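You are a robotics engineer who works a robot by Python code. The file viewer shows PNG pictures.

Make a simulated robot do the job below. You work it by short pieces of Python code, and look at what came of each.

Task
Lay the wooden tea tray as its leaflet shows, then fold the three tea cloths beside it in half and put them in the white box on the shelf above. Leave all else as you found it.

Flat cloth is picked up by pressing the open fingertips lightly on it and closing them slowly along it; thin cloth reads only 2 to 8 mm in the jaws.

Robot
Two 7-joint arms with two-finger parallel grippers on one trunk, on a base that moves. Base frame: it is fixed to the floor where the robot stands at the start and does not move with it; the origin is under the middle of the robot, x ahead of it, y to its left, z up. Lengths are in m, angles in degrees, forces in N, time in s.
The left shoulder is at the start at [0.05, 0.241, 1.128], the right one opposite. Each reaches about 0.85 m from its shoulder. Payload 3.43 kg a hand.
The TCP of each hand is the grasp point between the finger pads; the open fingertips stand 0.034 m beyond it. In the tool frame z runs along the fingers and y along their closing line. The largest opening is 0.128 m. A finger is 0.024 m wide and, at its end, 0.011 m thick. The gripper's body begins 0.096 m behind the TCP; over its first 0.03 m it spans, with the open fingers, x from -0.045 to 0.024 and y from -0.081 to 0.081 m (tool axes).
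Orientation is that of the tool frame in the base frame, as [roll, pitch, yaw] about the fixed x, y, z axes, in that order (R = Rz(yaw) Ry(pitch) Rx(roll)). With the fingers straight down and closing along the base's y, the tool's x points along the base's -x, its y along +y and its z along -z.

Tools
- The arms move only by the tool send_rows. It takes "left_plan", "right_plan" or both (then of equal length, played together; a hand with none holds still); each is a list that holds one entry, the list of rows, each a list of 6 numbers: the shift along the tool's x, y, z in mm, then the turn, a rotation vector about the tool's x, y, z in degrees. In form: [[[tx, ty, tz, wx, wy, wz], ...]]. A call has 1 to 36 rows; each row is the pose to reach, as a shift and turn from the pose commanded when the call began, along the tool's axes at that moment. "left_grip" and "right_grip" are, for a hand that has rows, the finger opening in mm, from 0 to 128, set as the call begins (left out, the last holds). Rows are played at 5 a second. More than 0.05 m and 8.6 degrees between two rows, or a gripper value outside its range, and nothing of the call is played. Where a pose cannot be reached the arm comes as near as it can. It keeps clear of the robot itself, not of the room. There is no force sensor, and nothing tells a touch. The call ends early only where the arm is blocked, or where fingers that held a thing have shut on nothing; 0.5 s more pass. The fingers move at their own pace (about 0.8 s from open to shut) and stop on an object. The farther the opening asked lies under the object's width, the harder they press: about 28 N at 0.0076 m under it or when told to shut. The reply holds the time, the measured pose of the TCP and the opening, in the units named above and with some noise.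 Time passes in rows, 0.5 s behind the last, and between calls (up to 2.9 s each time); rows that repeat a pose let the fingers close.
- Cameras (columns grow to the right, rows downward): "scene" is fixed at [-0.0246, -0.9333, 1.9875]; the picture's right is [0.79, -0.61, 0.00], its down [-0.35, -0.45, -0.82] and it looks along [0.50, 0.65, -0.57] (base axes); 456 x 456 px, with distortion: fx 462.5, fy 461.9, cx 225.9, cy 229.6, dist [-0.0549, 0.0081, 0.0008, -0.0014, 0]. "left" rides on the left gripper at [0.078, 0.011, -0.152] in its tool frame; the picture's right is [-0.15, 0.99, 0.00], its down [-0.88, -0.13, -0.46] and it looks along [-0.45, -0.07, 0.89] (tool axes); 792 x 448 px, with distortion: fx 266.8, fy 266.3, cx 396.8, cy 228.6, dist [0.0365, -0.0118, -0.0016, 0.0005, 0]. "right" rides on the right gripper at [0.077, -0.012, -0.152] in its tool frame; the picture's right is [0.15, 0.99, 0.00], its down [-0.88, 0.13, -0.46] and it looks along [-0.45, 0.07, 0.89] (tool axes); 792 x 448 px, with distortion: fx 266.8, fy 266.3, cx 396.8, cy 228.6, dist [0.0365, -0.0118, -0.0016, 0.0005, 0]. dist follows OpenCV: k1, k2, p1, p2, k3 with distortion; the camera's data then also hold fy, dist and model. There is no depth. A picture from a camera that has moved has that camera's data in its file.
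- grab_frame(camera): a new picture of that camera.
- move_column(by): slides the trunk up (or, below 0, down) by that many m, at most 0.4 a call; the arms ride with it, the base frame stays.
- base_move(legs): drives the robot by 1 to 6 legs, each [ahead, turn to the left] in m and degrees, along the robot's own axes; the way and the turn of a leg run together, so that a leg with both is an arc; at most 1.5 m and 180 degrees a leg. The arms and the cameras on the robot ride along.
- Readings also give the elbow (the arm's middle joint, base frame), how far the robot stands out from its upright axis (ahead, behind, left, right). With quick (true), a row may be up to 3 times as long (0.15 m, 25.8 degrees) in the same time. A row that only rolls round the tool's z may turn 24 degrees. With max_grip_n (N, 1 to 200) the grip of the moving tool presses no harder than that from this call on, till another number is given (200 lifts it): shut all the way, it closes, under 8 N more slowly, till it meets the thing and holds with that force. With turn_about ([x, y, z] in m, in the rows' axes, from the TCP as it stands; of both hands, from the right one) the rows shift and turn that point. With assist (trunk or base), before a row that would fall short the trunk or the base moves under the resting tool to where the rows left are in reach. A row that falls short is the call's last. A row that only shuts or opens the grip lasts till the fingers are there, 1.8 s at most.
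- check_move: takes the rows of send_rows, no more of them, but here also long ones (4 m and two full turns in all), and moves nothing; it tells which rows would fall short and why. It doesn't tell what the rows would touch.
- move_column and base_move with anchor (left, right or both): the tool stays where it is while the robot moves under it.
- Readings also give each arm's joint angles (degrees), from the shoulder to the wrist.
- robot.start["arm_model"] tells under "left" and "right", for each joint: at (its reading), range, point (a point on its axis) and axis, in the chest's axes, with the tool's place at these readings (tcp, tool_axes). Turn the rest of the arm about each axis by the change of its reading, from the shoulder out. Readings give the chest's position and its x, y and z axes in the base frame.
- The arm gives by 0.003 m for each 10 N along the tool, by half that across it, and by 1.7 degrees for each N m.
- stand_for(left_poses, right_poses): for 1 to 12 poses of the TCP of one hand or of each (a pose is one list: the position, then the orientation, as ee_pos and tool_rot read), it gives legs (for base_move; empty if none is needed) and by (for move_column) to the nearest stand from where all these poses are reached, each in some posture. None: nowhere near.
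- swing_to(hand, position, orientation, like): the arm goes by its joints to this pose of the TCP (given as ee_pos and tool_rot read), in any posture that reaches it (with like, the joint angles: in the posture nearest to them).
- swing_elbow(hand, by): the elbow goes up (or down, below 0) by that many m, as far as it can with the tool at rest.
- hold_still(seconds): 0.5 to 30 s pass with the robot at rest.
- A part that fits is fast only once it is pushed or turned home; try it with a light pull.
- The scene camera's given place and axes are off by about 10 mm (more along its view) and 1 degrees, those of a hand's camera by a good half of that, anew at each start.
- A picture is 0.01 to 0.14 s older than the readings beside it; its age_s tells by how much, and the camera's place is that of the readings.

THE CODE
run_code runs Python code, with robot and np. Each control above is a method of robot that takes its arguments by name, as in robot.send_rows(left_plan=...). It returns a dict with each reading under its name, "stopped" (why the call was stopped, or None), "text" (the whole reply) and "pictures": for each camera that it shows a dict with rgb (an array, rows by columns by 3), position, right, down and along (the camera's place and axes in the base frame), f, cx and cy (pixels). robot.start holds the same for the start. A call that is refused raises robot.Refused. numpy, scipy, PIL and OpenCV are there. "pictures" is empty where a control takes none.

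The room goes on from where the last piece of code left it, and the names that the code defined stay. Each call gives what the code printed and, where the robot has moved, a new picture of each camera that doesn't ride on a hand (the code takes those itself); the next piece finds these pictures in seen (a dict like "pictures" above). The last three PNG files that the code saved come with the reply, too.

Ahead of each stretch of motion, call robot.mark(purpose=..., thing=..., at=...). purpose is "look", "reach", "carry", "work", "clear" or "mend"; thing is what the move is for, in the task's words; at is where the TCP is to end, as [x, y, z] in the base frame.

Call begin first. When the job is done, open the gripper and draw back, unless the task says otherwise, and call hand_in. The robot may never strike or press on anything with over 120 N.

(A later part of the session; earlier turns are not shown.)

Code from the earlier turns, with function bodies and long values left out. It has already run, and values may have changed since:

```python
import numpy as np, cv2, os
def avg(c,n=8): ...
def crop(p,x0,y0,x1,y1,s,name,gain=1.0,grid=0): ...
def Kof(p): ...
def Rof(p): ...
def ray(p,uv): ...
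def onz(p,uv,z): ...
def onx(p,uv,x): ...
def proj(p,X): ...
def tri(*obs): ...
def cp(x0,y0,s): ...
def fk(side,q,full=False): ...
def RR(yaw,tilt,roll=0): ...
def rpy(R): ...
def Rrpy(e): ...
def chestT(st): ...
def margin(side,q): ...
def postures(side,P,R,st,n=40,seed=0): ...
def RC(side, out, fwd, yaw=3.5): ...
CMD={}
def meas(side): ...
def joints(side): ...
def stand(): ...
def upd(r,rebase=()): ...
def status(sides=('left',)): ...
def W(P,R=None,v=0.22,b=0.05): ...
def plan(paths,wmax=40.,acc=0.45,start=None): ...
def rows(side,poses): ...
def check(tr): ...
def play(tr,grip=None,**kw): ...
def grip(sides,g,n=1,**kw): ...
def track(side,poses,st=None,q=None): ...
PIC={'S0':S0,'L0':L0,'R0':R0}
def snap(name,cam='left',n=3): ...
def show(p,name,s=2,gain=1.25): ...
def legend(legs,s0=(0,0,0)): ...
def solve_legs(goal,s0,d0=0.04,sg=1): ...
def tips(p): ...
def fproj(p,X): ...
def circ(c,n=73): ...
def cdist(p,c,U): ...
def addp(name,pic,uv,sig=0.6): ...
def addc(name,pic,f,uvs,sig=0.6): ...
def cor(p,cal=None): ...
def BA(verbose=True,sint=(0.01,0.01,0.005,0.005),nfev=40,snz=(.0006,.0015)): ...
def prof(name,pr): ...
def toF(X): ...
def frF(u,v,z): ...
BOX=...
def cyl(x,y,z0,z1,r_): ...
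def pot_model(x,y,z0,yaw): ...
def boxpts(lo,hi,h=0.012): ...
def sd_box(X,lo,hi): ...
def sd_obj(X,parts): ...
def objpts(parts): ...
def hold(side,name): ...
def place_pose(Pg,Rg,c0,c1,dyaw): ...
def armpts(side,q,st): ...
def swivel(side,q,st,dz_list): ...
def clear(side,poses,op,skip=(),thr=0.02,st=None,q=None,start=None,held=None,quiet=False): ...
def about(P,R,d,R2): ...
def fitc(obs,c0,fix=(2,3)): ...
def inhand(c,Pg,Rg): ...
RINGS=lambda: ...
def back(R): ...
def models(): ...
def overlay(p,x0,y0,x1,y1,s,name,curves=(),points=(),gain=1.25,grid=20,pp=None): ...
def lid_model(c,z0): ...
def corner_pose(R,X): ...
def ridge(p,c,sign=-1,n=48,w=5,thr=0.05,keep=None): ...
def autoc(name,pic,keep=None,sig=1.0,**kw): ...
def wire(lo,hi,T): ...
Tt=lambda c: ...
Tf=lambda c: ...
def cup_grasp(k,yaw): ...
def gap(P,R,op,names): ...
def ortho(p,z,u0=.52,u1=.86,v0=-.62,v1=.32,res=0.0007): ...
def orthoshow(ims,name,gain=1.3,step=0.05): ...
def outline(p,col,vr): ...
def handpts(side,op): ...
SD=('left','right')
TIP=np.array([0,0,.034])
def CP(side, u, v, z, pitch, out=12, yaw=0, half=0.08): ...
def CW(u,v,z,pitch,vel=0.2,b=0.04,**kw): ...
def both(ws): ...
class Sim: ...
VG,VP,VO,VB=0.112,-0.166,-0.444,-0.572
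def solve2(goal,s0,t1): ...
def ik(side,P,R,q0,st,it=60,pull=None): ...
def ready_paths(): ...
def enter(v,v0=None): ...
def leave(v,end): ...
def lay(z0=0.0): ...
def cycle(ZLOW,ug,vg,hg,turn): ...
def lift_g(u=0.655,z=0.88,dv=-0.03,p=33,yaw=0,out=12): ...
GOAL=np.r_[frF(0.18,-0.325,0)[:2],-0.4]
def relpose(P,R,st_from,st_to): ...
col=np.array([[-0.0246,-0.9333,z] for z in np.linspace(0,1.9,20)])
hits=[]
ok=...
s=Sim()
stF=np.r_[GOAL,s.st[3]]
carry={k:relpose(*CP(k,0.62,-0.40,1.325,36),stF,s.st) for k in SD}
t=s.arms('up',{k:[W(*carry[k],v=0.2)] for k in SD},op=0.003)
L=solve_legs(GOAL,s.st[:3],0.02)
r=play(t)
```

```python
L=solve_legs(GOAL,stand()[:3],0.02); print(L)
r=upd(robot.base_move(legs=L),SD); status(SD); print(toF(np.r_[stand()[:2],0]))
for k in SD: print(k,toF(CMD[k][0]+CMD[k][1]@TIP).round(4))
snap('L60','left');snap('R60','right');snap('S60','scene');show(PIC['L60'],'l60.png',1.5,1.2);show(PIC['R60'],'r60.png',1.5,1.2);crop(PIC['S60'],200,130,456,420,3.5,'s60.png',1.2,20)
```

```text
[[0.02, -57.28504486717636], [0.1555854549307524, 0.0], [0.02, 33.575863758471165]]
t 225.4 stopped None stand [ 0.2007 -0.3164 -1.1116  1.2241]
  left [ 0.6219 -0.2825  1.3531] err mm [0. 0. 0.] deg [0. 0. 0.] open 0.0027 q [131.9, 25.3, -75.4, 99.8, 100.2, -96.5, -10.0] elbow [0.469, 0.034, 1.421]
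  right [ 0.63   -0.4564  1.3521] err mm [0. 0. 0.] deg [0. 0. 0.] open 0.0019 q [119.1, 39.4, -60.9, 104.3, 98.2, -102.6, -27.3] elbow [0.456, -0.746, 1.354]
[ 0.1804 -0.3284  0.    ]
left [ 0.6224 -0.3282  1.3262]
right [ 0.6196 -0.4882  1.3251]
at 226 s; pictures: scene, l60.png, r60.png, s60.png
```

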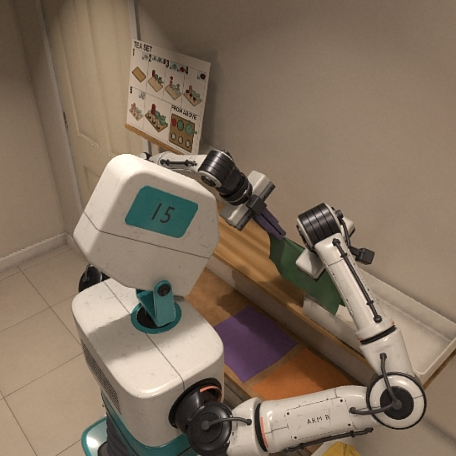

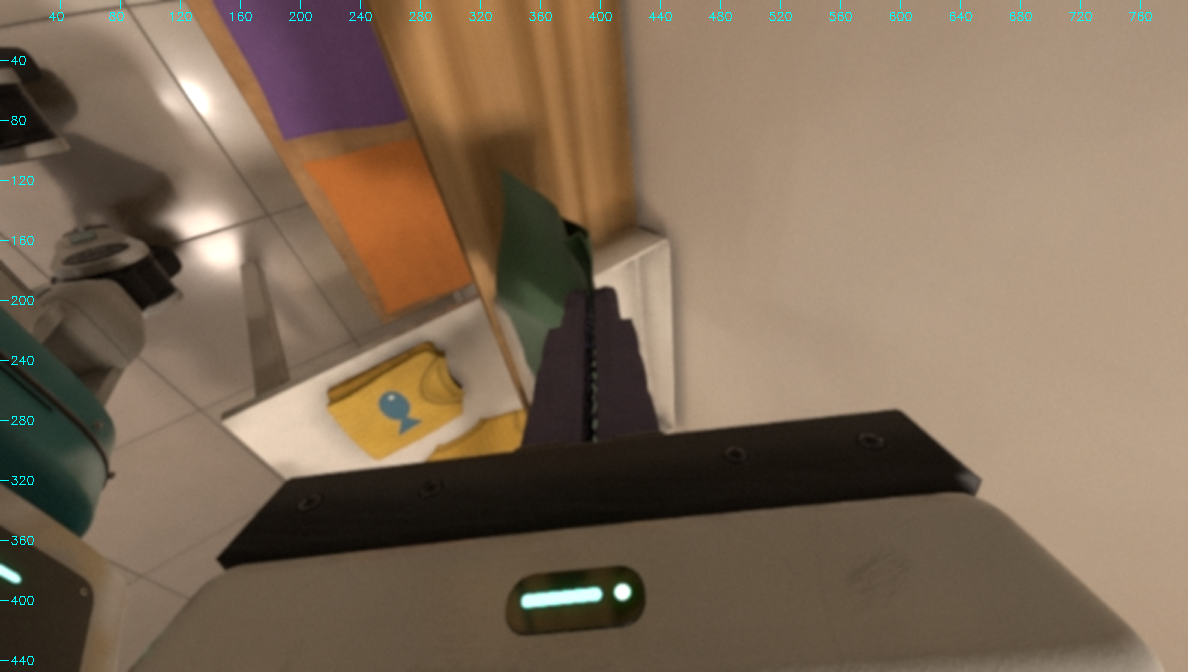

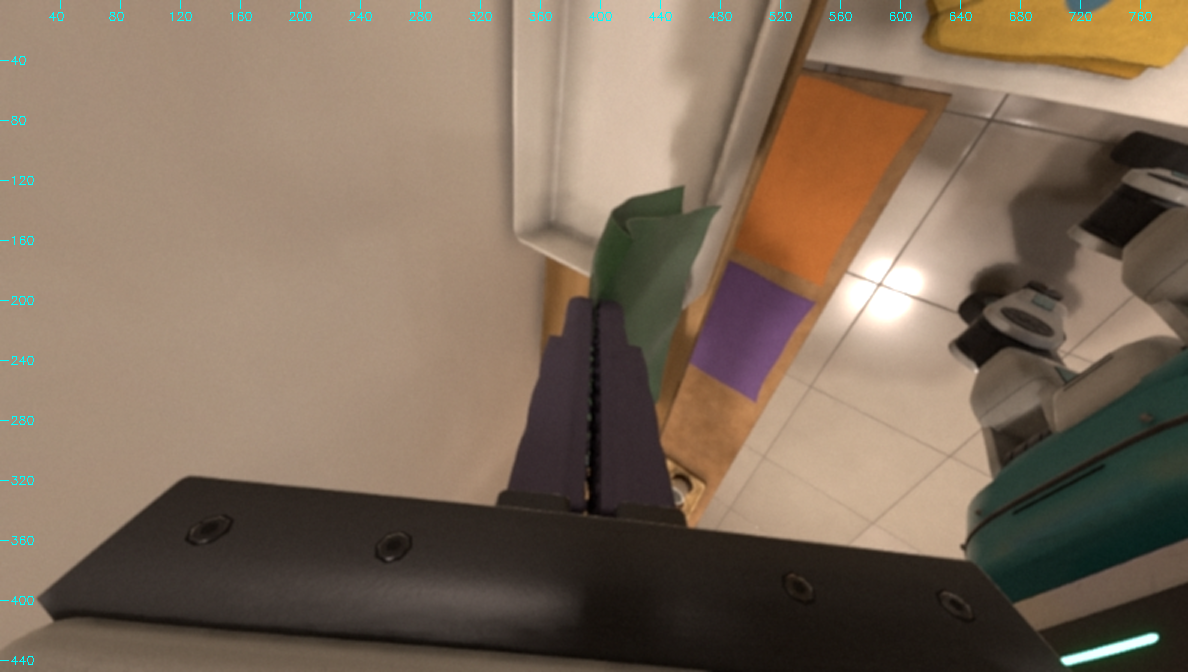

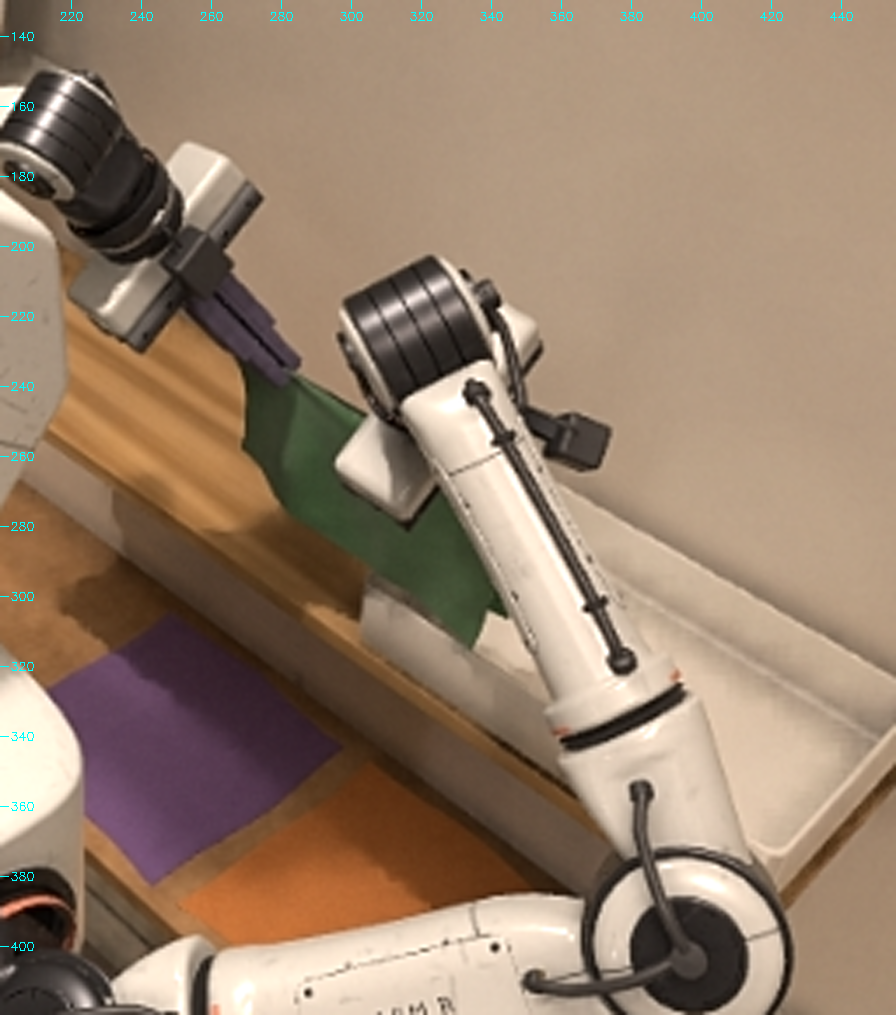

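```python
def rect(u0,u1,v0,v1,z,n=20):
    c=[(u0,v0),(u1,v0),(u1,v1),(u0,v1),(u0,v0)]
    return np.vstack([np.linspace(frF(*c[i],z),frF(*c[i+1],z),n) for i in range(4)])
BC=[rect(.635,.829,-.743,-.413,1.178),rect(.643,.821,-.735,-.421,1.123)]
overlay(PIC['L60'],280,80,520,320,4,'l60.png',BC,[],1.4,20)
overlay(PIC['R60'],300,0,580,280,3.5,'r60.png',BC,[],1.3,20)
overlay(PIC['S60'],240,210,456,400,4.5,'s60.png',BC,[],1.3,20)
for a,b in [((480,137),(334.5,315)),((456,124),(344,305))]:
    X=tri((cor(PIC['R60']),a),(cor(PIC['S60']),b)); print(toF(X[0]).round(3),X[1])
X=tri((cor(PIC['L60']),(334,113)),(cor(PIC['S60']),(269,258))); print(toF(X[0]).round(3),X[1])
```

```text
[ 0.621 -0.518  1.195] [array([-0. ,  0.1]), array([0., 0.])]
[ 0.634 -0.53   1.227] [array([0.1, 1.6]), array([0.6, 0.2])]
[ 0.643 -0.28   1.214] [array([-0.3, -0.1]), array([ 0.1, -0. ])]
at 226 s; pictures: l60.png, r60.png, s60.png
```

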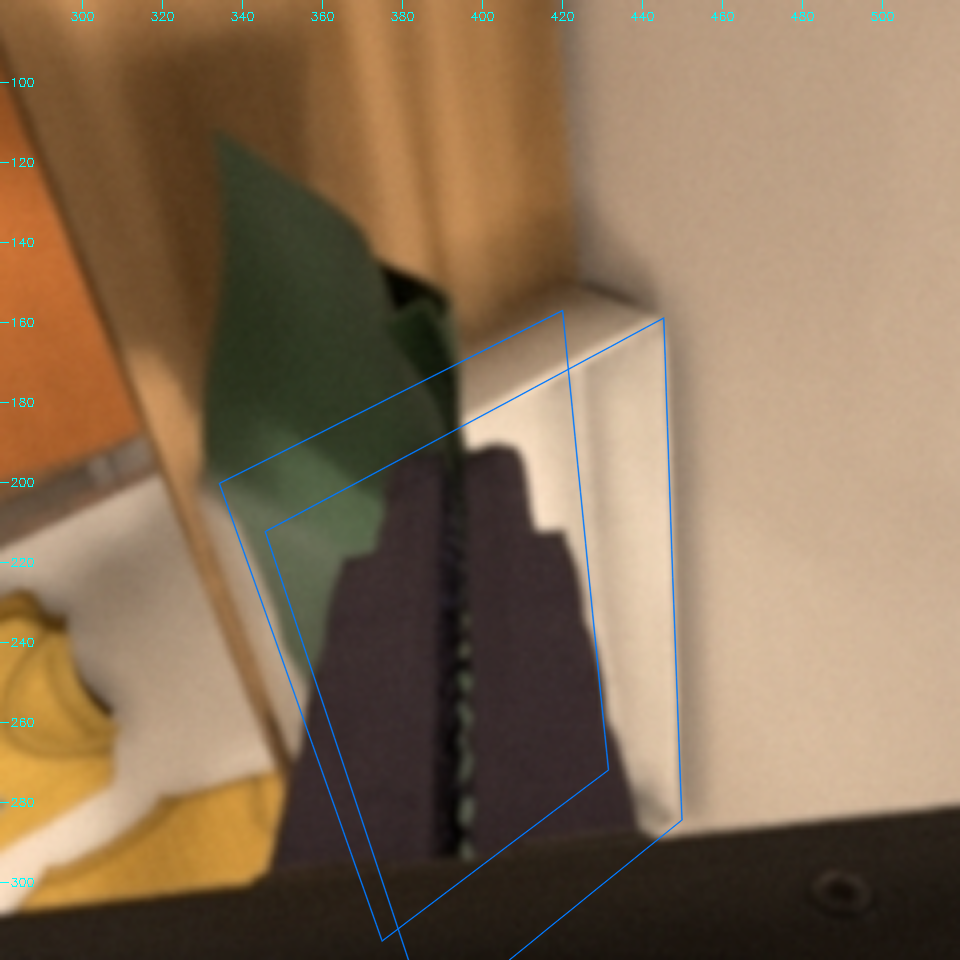

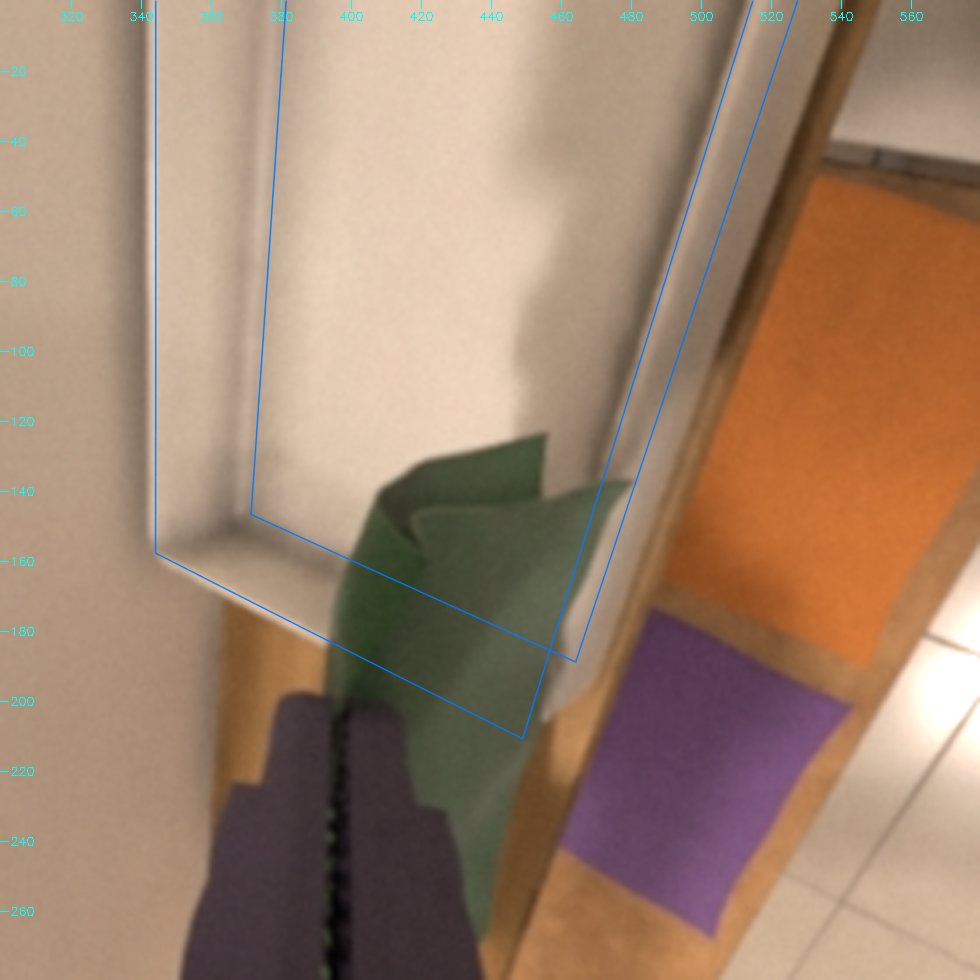

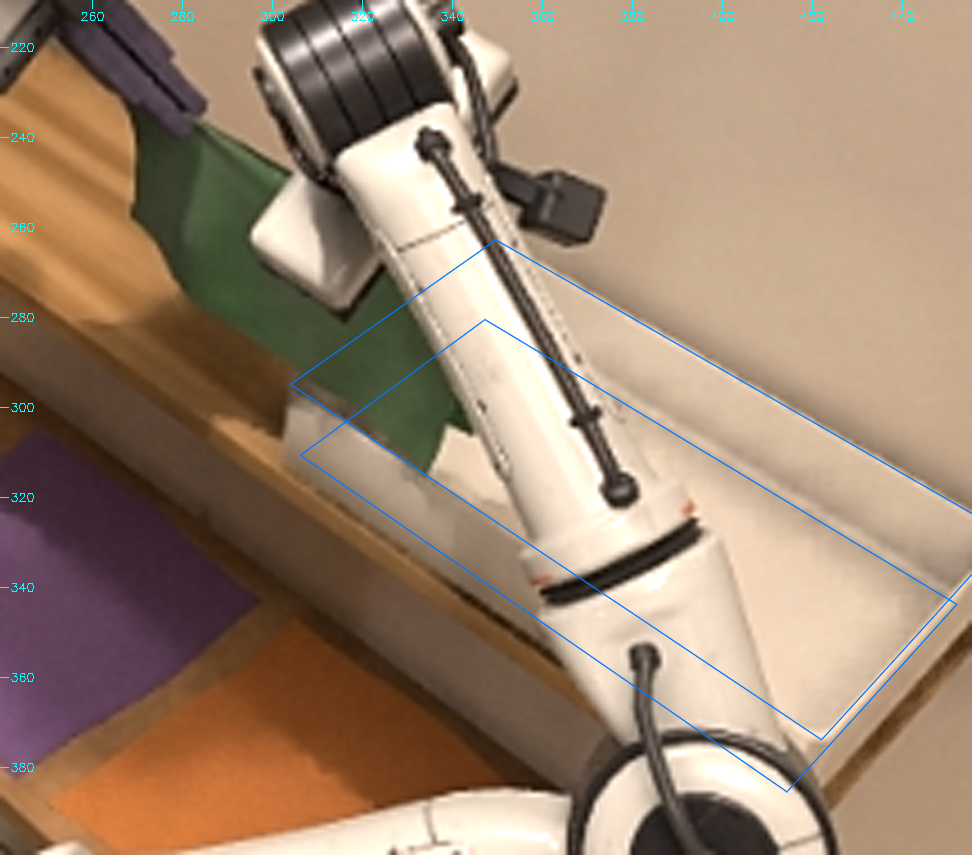

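```python
for p_ in (10,16,22,28,34):
    out=[]
    for u_ in (0.675,0.685,0.695,0.705):
        P,R=CP('left',u_,VB,1.138,p_); H=handpts('left',0.018)
        out.append(round(1000*min(sd_box(X@R.T+P,*BOX['boxF']).min()-r_ for X,r_ in H.values())))
    print(p_,out)
def lay2(z0=0.,ue=0.692,pe=22,ub=0.795,zc=1.325):
    return [CW(ub-0.012,VB,zc,40,b=0.03,vel=0.18),CW(ub,VB,1.268+z0,40,vel=0.09,b=0.012),CW(ue,VB,1.138+z0,pe,vel=0.07)]
for pe in (14,18,22):
    s=Sim(); t=s.arms('lay %d'%pe,both(lay2(pe=pe,ue=0.688)),op=0.018)
check(t)
```

```text
10 [1, 11, 21, 31]
16 [-2, 6, 16, 25]
22 [-2, 0, 10, 19]
28 [-2, -2, 3, 12]
34 [-2, -2, -2, 5]
lay 14 22 err 0.0001 | l m13(j2) q[110  -4 -86  65  97 -85 -16] el[ 0.53 -0.16  1.33] | r m14(j6) q[102  55 -76  88 100 -96 -60] el[ 0.38 -0.83  1.27]
      near: lfinger-boxF 11@21, rfinger-boxF 11@21, lfinger-shelf 12@21, rfinger-shelf 12@21, lfinger-wall 32@9, rfinger-wall 32@9
lay 18 22 err 0.0002 | l m13(j2) q[111  -2 -87  70  95 -83 -13] el[ 0.53 -0.15  1.34] | r m14(j6) q[100  58 -74  93  98 -93 -59] el[ 0.37 -0.84  1.26]
      near: rfinger-boxF 7@21, lfinger-boxF 7@21, lfinger-shelf 10@21, rfinger-shelf 10@21, lfinger-wall 32@9, rfinger-wall 32@9
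lay 22 22 err 0.0002 | l m13(j2) q[112  -1 -89  75  92 -81  -9] el[ 0.53 -0.14  1.34] | r m14(j6) q[ 99  61 -73  98  96 -89 -58] el[ 0.35 -0.85  1.26]
      near: rfinger-boxF 3@21, lfinger-boxF 3@21, lfinger-shelf 9@21, rfinger-shelf 9@21, lfinger-wall 32@9, rfinger-wall 32@9
check: every row is in reach
at 226 s; pictures: scene
```

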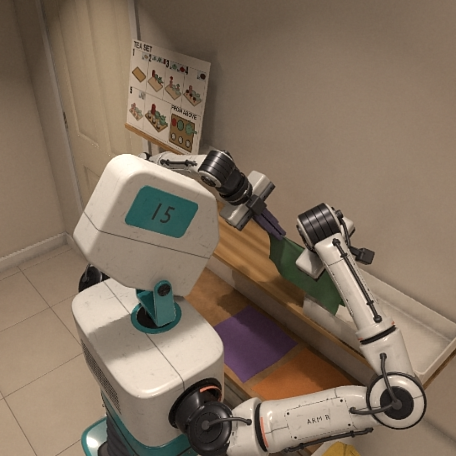

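```python
VB=-0.577
s=Sim(); t=s.arms('over',both([CW(0.765,VB+0.012,1.328,39,b=0.03,vel=0.18),CW(0.787,VB,1.30,39,vel=0.08)]),op=0.003); check(t)
t2=s.arms('lay',both([CW(0.792,VB,1.268,38,vel=0.08,b=0.012),CW(0.69,VB,1.138,17,vel=0.07)]),op=0.018)
r=play(t); status(SD)
snap('L61','left');snap('R61','right');snap('S61','scene')
overlay(PIC['L61'],200,20,520,320,3,'l61.png',BC,[],1.4,20)
overlay(PIC['R61'],300,20,620,320,3,'r61.png',BC,[],1.3,20)
overlay(PIC['S61'],270,190,456,400,4.5,'s61.png',BC,[],1.3,20)
```

```text
over 10 err 0.0001 | l m11(j2) q[124 -12 -87  43  88 -82 -32] el[ 0.49 -0.19  1.39] | r m14(j6) q[112  46 -70  72  90 -88 -70] el[ 0.4  -0.8   1.32]
check: every row is in reach
lay 14 err 0.0002 | l m12(j2) q[111  -4 -87  67  95 -84 -14] el[ 0.53 -0.16  1.34] | r m21(j6) q[101  57 -75  91  99 -94 -60] el[ 0.37 -0.84  1.26]
      near: lfinger-boxF 10@13, rfinger-boxF 10@13, lfinger-shelf 11@13, rfinger-shelf 11@13, lfinger-wall 34@1, rfinger-wall 34@1
t 229.3 stopped None stand [ 0.2005 -0.3168 -1.0944  1.2238]
  left [ 0.7934 -0.442   1.3254] err mm [-1.9 -1.1 -0.4] deg [ 0.2 -0.2 -0.3] open 0.0027 q [122.9, -11.6, -84.5, 44.3, 85.5, -82.5, -31.4] elbow [0.504, -0.163, 1.388]
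  right [ 0.8052 -0.6159  1.3262] err mm [-1.1 -1.2  0.4] deg [-0.   0.   0.1] open 0.0019 q [108.9, 44.9, -64.1, 72.0, 87.1, -91.1, -69.9] elbow [0.459, -0.769, 1.307]
at 230 s; pictures: scene, l61.png, r61.png, s61.png
```

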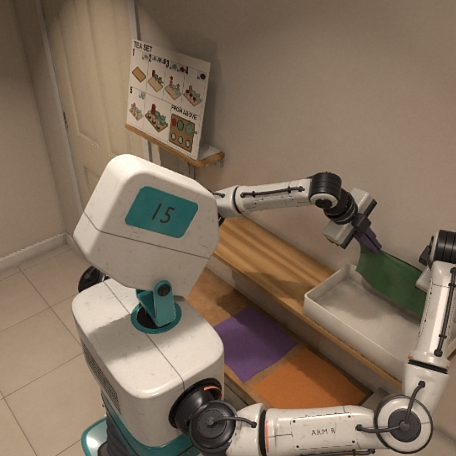

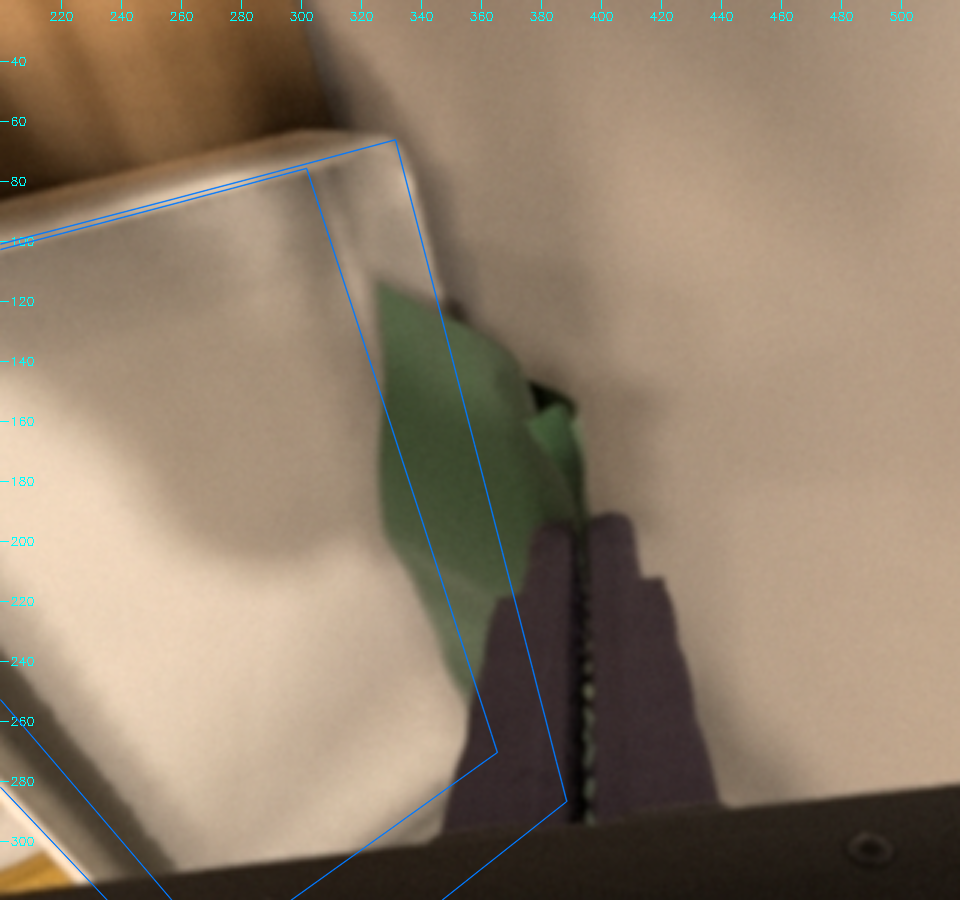

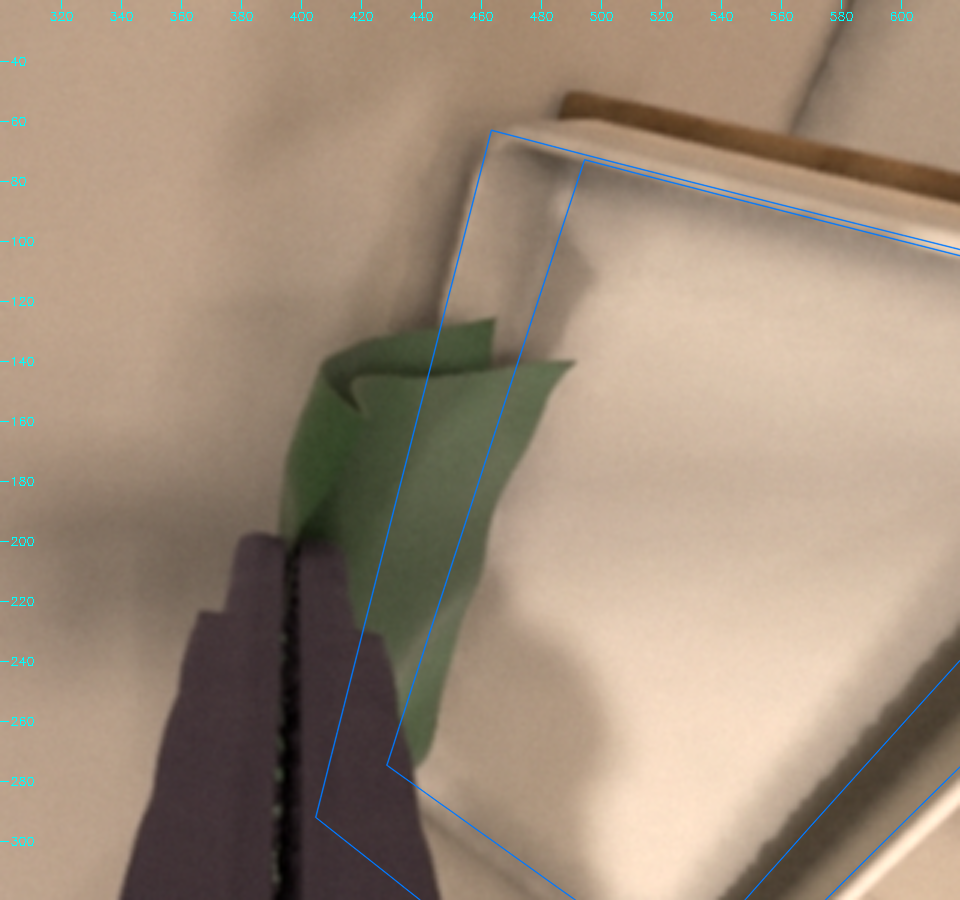

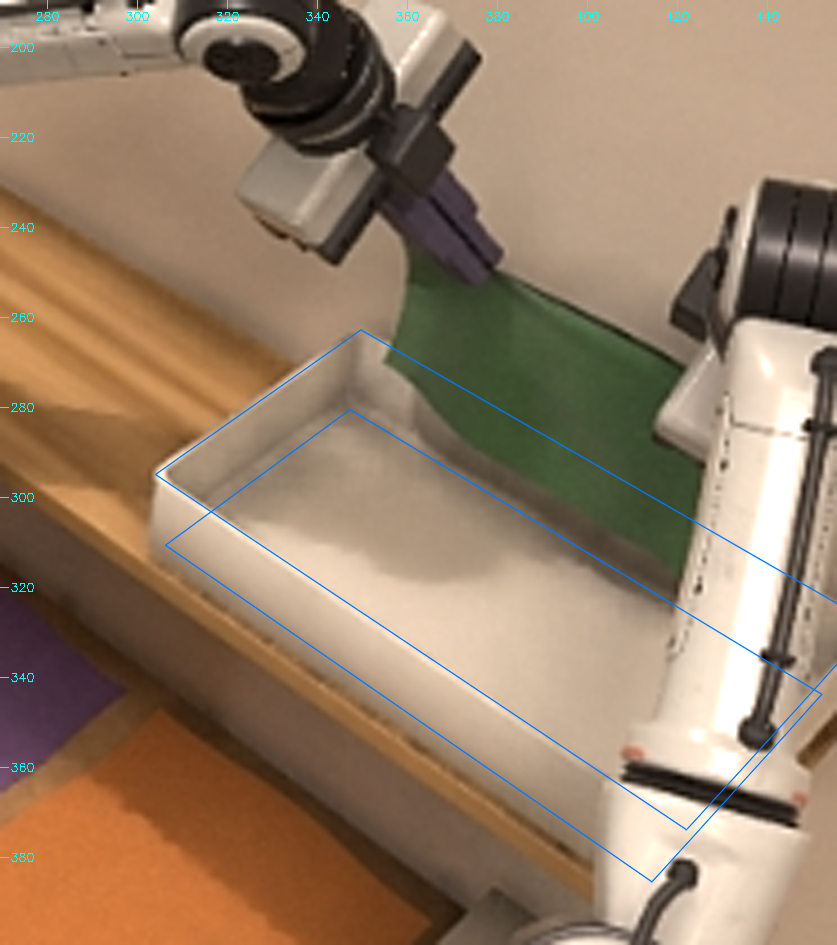

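```python
X=tri((cor(PIC['L61']),(325,113)),(cor(PIC['S61']),(355,270))); print(toF(X[0]).round(3),X[1])
s=Sim(); t2=s.arms('lay',both([CW(0.786,VB,1.258,36,vel=0.07,b=0.012),CW(0.69,VB,1.139,17,vel=0.07)]),op=0.018)
r=play(t2); status(SD)
snap('L62','left');snap('R62','right');snap('S62','scene')
overlay(PIC['L62'],200,20,620,320,2.5,'l62.png',BC,[],1.4,20)
overlay(PIC['R62'],180,20,620,350,2.5,'r62.png',BC,[],1.3,20)
overlay(PIC['S62'],270,190,456,400,4.5,'s62.png',BC,[],1.3,20)
```

```text
[ 0.804 -0.447  1.187] [array([-0.2, -0.1]), array([ 0.1, -0. ])]
lay 14 err 0.0002 | l m12(j2) q[110  -4 -85  67  93 -85 -14] el[ 0.53 -0.16  1.33] | r m20(j6) q[ 99  57 -71  91  97 -95 -60] el[ 0.37 -0.84  1.26]
      near: rfinger-boxF 10@13, lfinger-boxF 10@13, lfinger-shelf 12@13, rfinger-shelf 12@13
t 233.3 stopped None stand [ 0.2003 -0.3167 -1.0944  1.2242]
  left [ 0.7086 -0.4468  1.1715] err mm [-1.1 -0.6  0.7] deg [-0.1 -0.  -0. ] open 0.0026 q [110.3, -3.9, -85.6, 67.3, 94.1, -84.7, -14.1] elbow [0.542, -0.123, 1.333]
  right [ 0.7188 -0.6209  1.1711] err mm [-1.8 -0.9  0.3] deg [-0.1 -0.1 -0.1] open 0.0019 q [96.4, 56.5, -67.8, 91.0, 96.0, -96.7, -59.8] elbow [0.426, -0.811, 1.252]
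at 233 s; pictures: scene, l62.png, r62.png, s62.png
```

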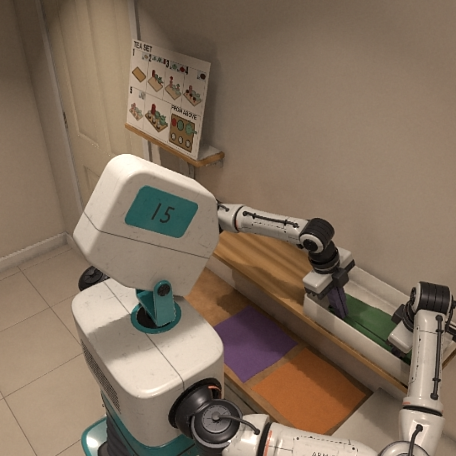

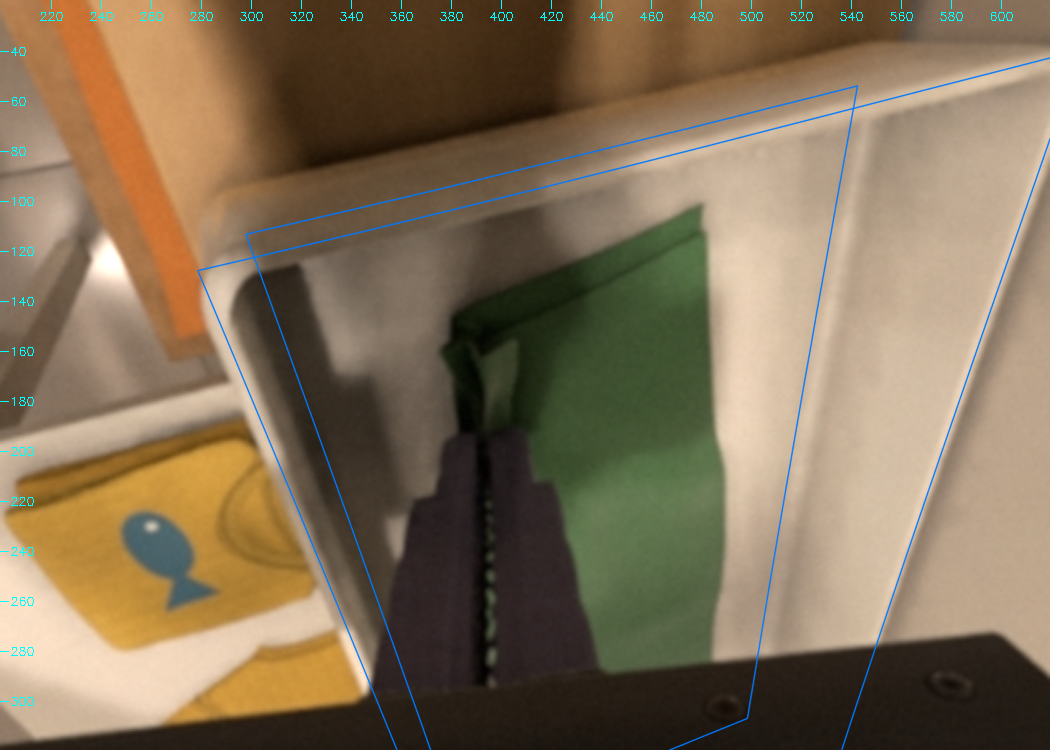

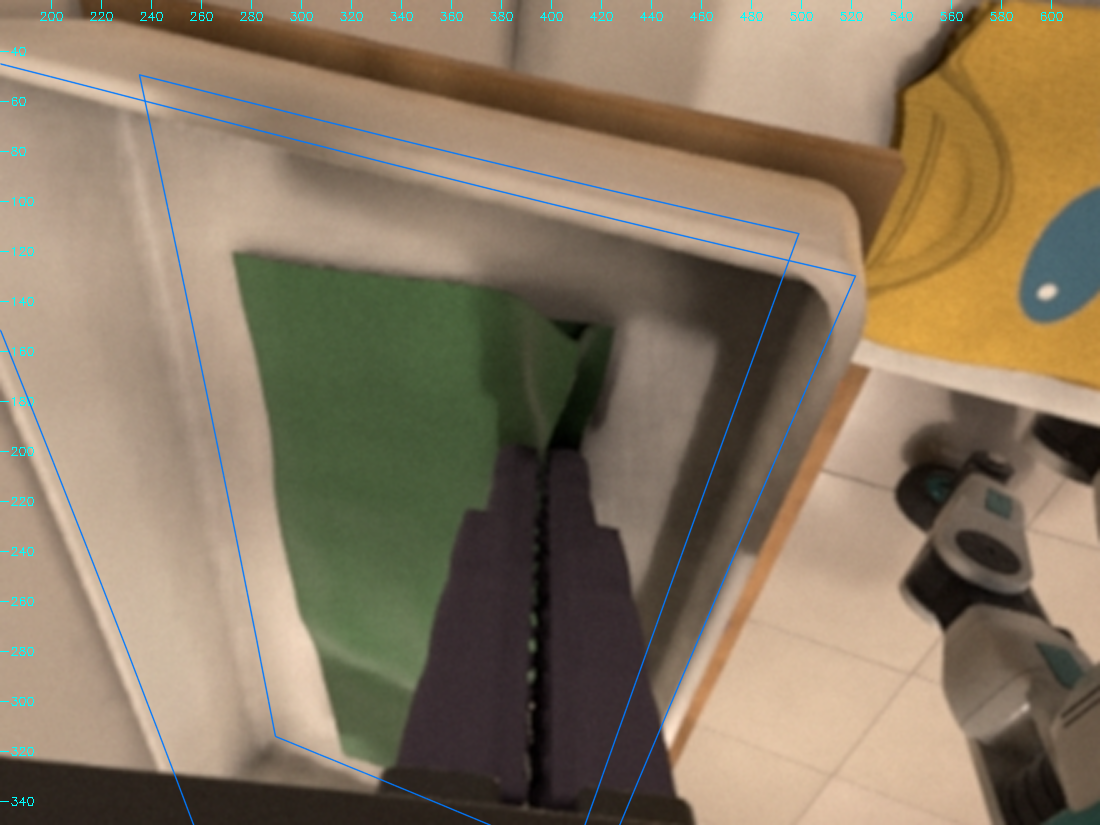

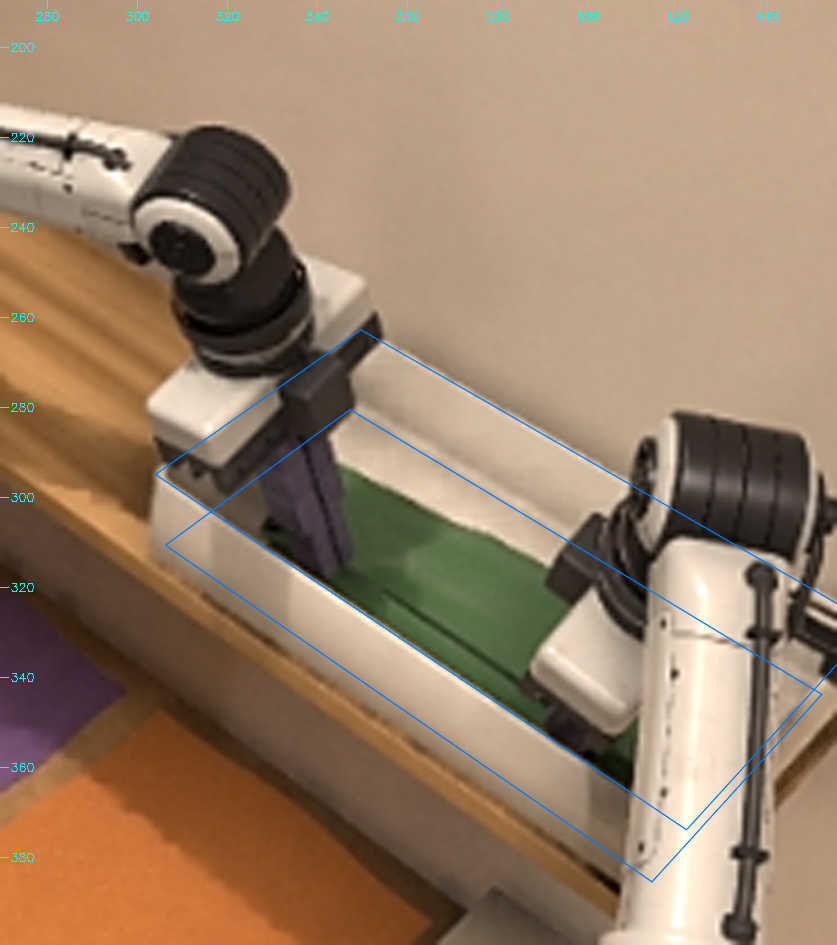

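```python
orthoshow([ortho(PIC['L62'],1.126,u0=.62,u1=.85,v0=-.77,v1=-.39,res=0.0004),ortho(PIC['R62'],1.126,u0=.62,u1=.85,v0=-.77,v1=-.39,res=0.0004)],'o62.png',1.6)
def outbox(z0=0.,ue=0.69,end=dict(u=0.58,v=-0.40,z=1.20)):
    return [CW(ue-0.012,VB,1.205,20,vel=0.10,b=0.02),CW(0.60,VB+0.06,1.225,30,vel=0.2,b=0.04),CW(end['u'],end['v'],end['z'],33,vel=0.2)]
for end in [dict(u=0.58,v=-0.36,z=1.17),dict(u=0.575,v=-0.40,z=1.17),dict(u=0.575,v=-0.44,z=1.17)]:
    print(end); s=Sim(); s.arms('out',both(outbox(end=end)),op=0.02); s.column(-0.275,op=0.02); s.arms('enter',both(enter(VO,end['v'])),op=0.05)
```

```text
{'u': 0.58, 'v': -0.36, 'z': 1.17}
out 12 err 0.0002 | l m12(j4) q[119  39 -79 132  93 -89   7] el[0.48 0.07 1.35] | r m13(j4) q[110  42 -72 131  91 -89  -7] el[ 0.42 -0.79  1.31]
      near: rfinger-boxF 10@0, lfinger-boxF 10@0, lfinger-shelf 19@0, rfinger-shelf 19@0
column 10 err 0.0000 | l m12(j4) q[119  39 -79 132  93 -89   7] el[0.48 0.07 1.08] | r m13(j4) q[110  42 -72 131  91 -89  -7] el[ 0.42 -0.79  1.04]
      near: lfinger-shelf 31@2, rfinger-shelf 31@2
enter 9 err 0.0001 | l m12(j4) q[ 99  17 -88  78 102 -86 -24] el[ 0.55 -0.04  1.  ] | r m14(j4) q[ 95  36 -82  82 102 -93 -47] el[ 0.46 -0.76  0.98]
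      near: lfinger-board 11@8, rfinger-board 11@8, lwrist6-shelf 20@5, rwrist6-shelf 24@5, lfore-shelf 26@6, rfore-shelf 31@6
{'u': 0.575, 'v': -0.4, 'z': 1.17}
out 11 err 0.0001 | l m15(j4) q[120  31 -80 129  92 -89  12] el[0.5  0.03 1.37] | r m11(j4) q[109  51 -70 133  93 -88 -13] el[ 0.39 -0.82  1.3 ]
      near: rfinger-boxF 10@0, lfinger-boxF 10@0, lfinger-shelf 19@0, rfinger-shelf 19@0
column 10 err 0.0000 | l m15(j4) q[120  31 -80 129  92 -89  12] el[0.5  0.03 1.09] | r m11(j4) q[109  51 -70 133  93 -88 -13] el[ 0.39 -0.82  1.02]
enter 9 err 0.0001 | l m16(j4) q[ 99  17 -88  78 103 -85 -24] el[ 0.55 -0.04  1.  ] | r m11(j4) q[ 95  36 -82  82 101 -93 -47] el[ 0.46 -0.76  0.98]
      near: lfinger-board 11@8, rfinger-board 11@8, lwrist6-shelf 19@5, rwrist6-shelf 24@5, lfore-shelf 26@6, rfore-shelf 31@6, lelbow-shelf 34@6
{'u': 0.575, 'v': -0.44, 'z': 1.17}
out 10 err 0.0001 | l m18(j2) q[121  22 -82 123  90 -88  15] el[ 0.51 -0.01  1.38] | r m10(j4) q[107  60 -68 134  95 -88 -21] el[ 0.35 -0.84  1.28]
      near: lfinger-boxF 10@0, rfinger-boxF 10@0, lfinger-shelf 20@0, rfinger-shelf 20@0
column 10 err 0.0000 | l m21(j4) q[121  22 -82 123  90 -88  15] el[ 0.51 -0.01  1.1 ] | r m10(j4) q[107  60 -68 134  95 -88 -21] el[ 0.35 -0.84  1.01]
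enter 8 err 0.0002 | l m21(j4) q[100  17 -89  78 103 -85 -24] el[ 0.55 -0.04  1.  ] | r m11(j4) q[ 95  36 -81  82 101 -94 -47] el[ 0.46 -0.76  0.97]
      near: lfinger-board 11@7, rfinger-board 11@7, lwrist6-shelf 23@5, lfore-shelf 25@5, rwrist6-shelf 26@6, rfore-shelf 32@6, lelbow-shelf 33@5
at 233 s; pictures: o62.png
```

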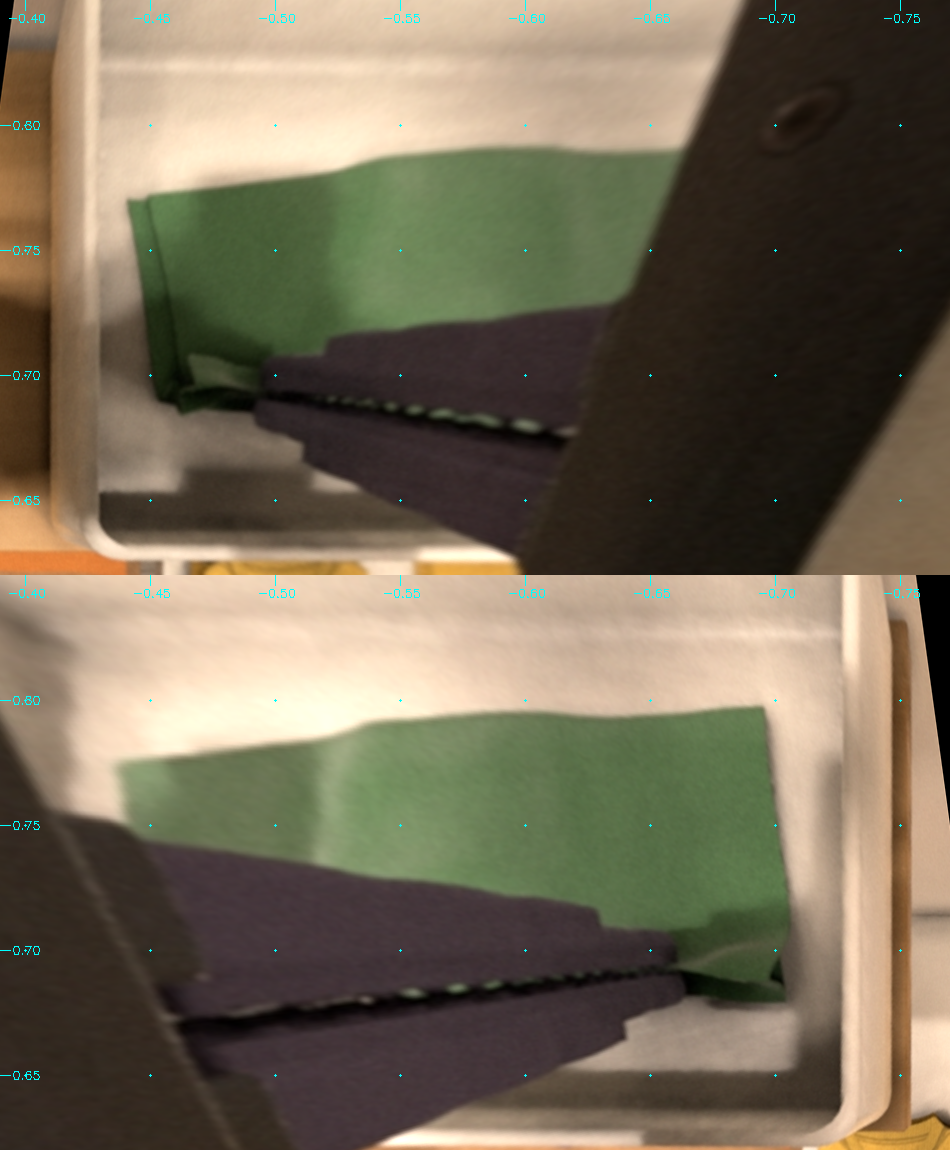

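```python
s=Sim(); t=s.arms('up',both([CW(0.683,VB,1.165,18,vel=0.06,b=0.01),CW(0.655,VB+0.005,1.225,24,vel=0.12)]),op=0.018)
robot.mark(purpose='clear',thing='green tea cloth',at=[float(x) for x in t['left'][-1][0]])
grip(SD,18); status(SD)
snap('L63','left',1);snap('R63','right',1)
r=play(t); status(SD)
snap('L64','left');snap('R64','right');snap('S64','scene')
orthoshow([ortho(PIC['L64'],1.126,u0=.62,u1=.85,v0=-.77,v1=-.39,res=0.0004),ortho(PIC['R64'],1.126,u0=.62,u1=.85,v0=-.77,v1=-.39,res=0.0004)],'o64.png',1.6)
overlay(PIC['S64'],270,190,456,400,4.5,'s64.png',BC,[],1.3,20)
```

```text
up 6 err 0.0002 | l m19(j2) q[120  -3 -81  73  95 -90  -9] el[ 0.51 -0.15  1.38] | r m16(j6) q[109  60 -69  96 101 -99 -56] el[ 0.35 -0.84  1.29]
      near: lfinger-boxF 10@0, rfinger-boxF 10@0, lfinger-shelf 19@0, rfinger-shelf 19@0
t 233.9 stopped None stand [ 0.2005 -0.3168 -1.0944  1.2241]
  left [ 0.7087 -0.4469  1.1711] err mm [-1.  -0.7  0.3] deg [-0. -0. -0.] open 0.0177 q [110.3, -3.9, -85.6, 67.3, 94.0, -84.7, -14.1] elbow [0.542, -0.123, 1.333]
  right [ 0.7192 -0.6209  1.1706] err mm [-1.4 -0.9 -0.2] deg [ 0.  -0.  -0.1] open 0.0179 q [96.3, 56.5, -67.8, 90.9, 96.0, -96.7, -59.8] elbow [0.426, -0.811, 1.252]
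t 235.8 stopped None stand [ 0.2006 -0.3168 -1.0944  1.2238]
  left [ 0.6693 -0.4442  1.2561] err mm [-1.4 -0.5  0.7] deg [ 0. -0.  0.] open 0.0177 q [120.6, -3.0, -81.5, 72.7, 95.5, -89.8, -9.1] elbow [0.518, -0.118, 1.384]
  right [ 0.6801 -0.6191  1.2555] err mm [-1.5 -1.6  0.1] deg [ 0.1 -0.1 -0.2] open 0.0179 q [103.8, 59.1, -61.4, 96.8, 98.8, -102.3, -55.0] elbow [0.408, -0.819, 1.275]
at 236 s; pictures: scene, o64.png, s64.png
```

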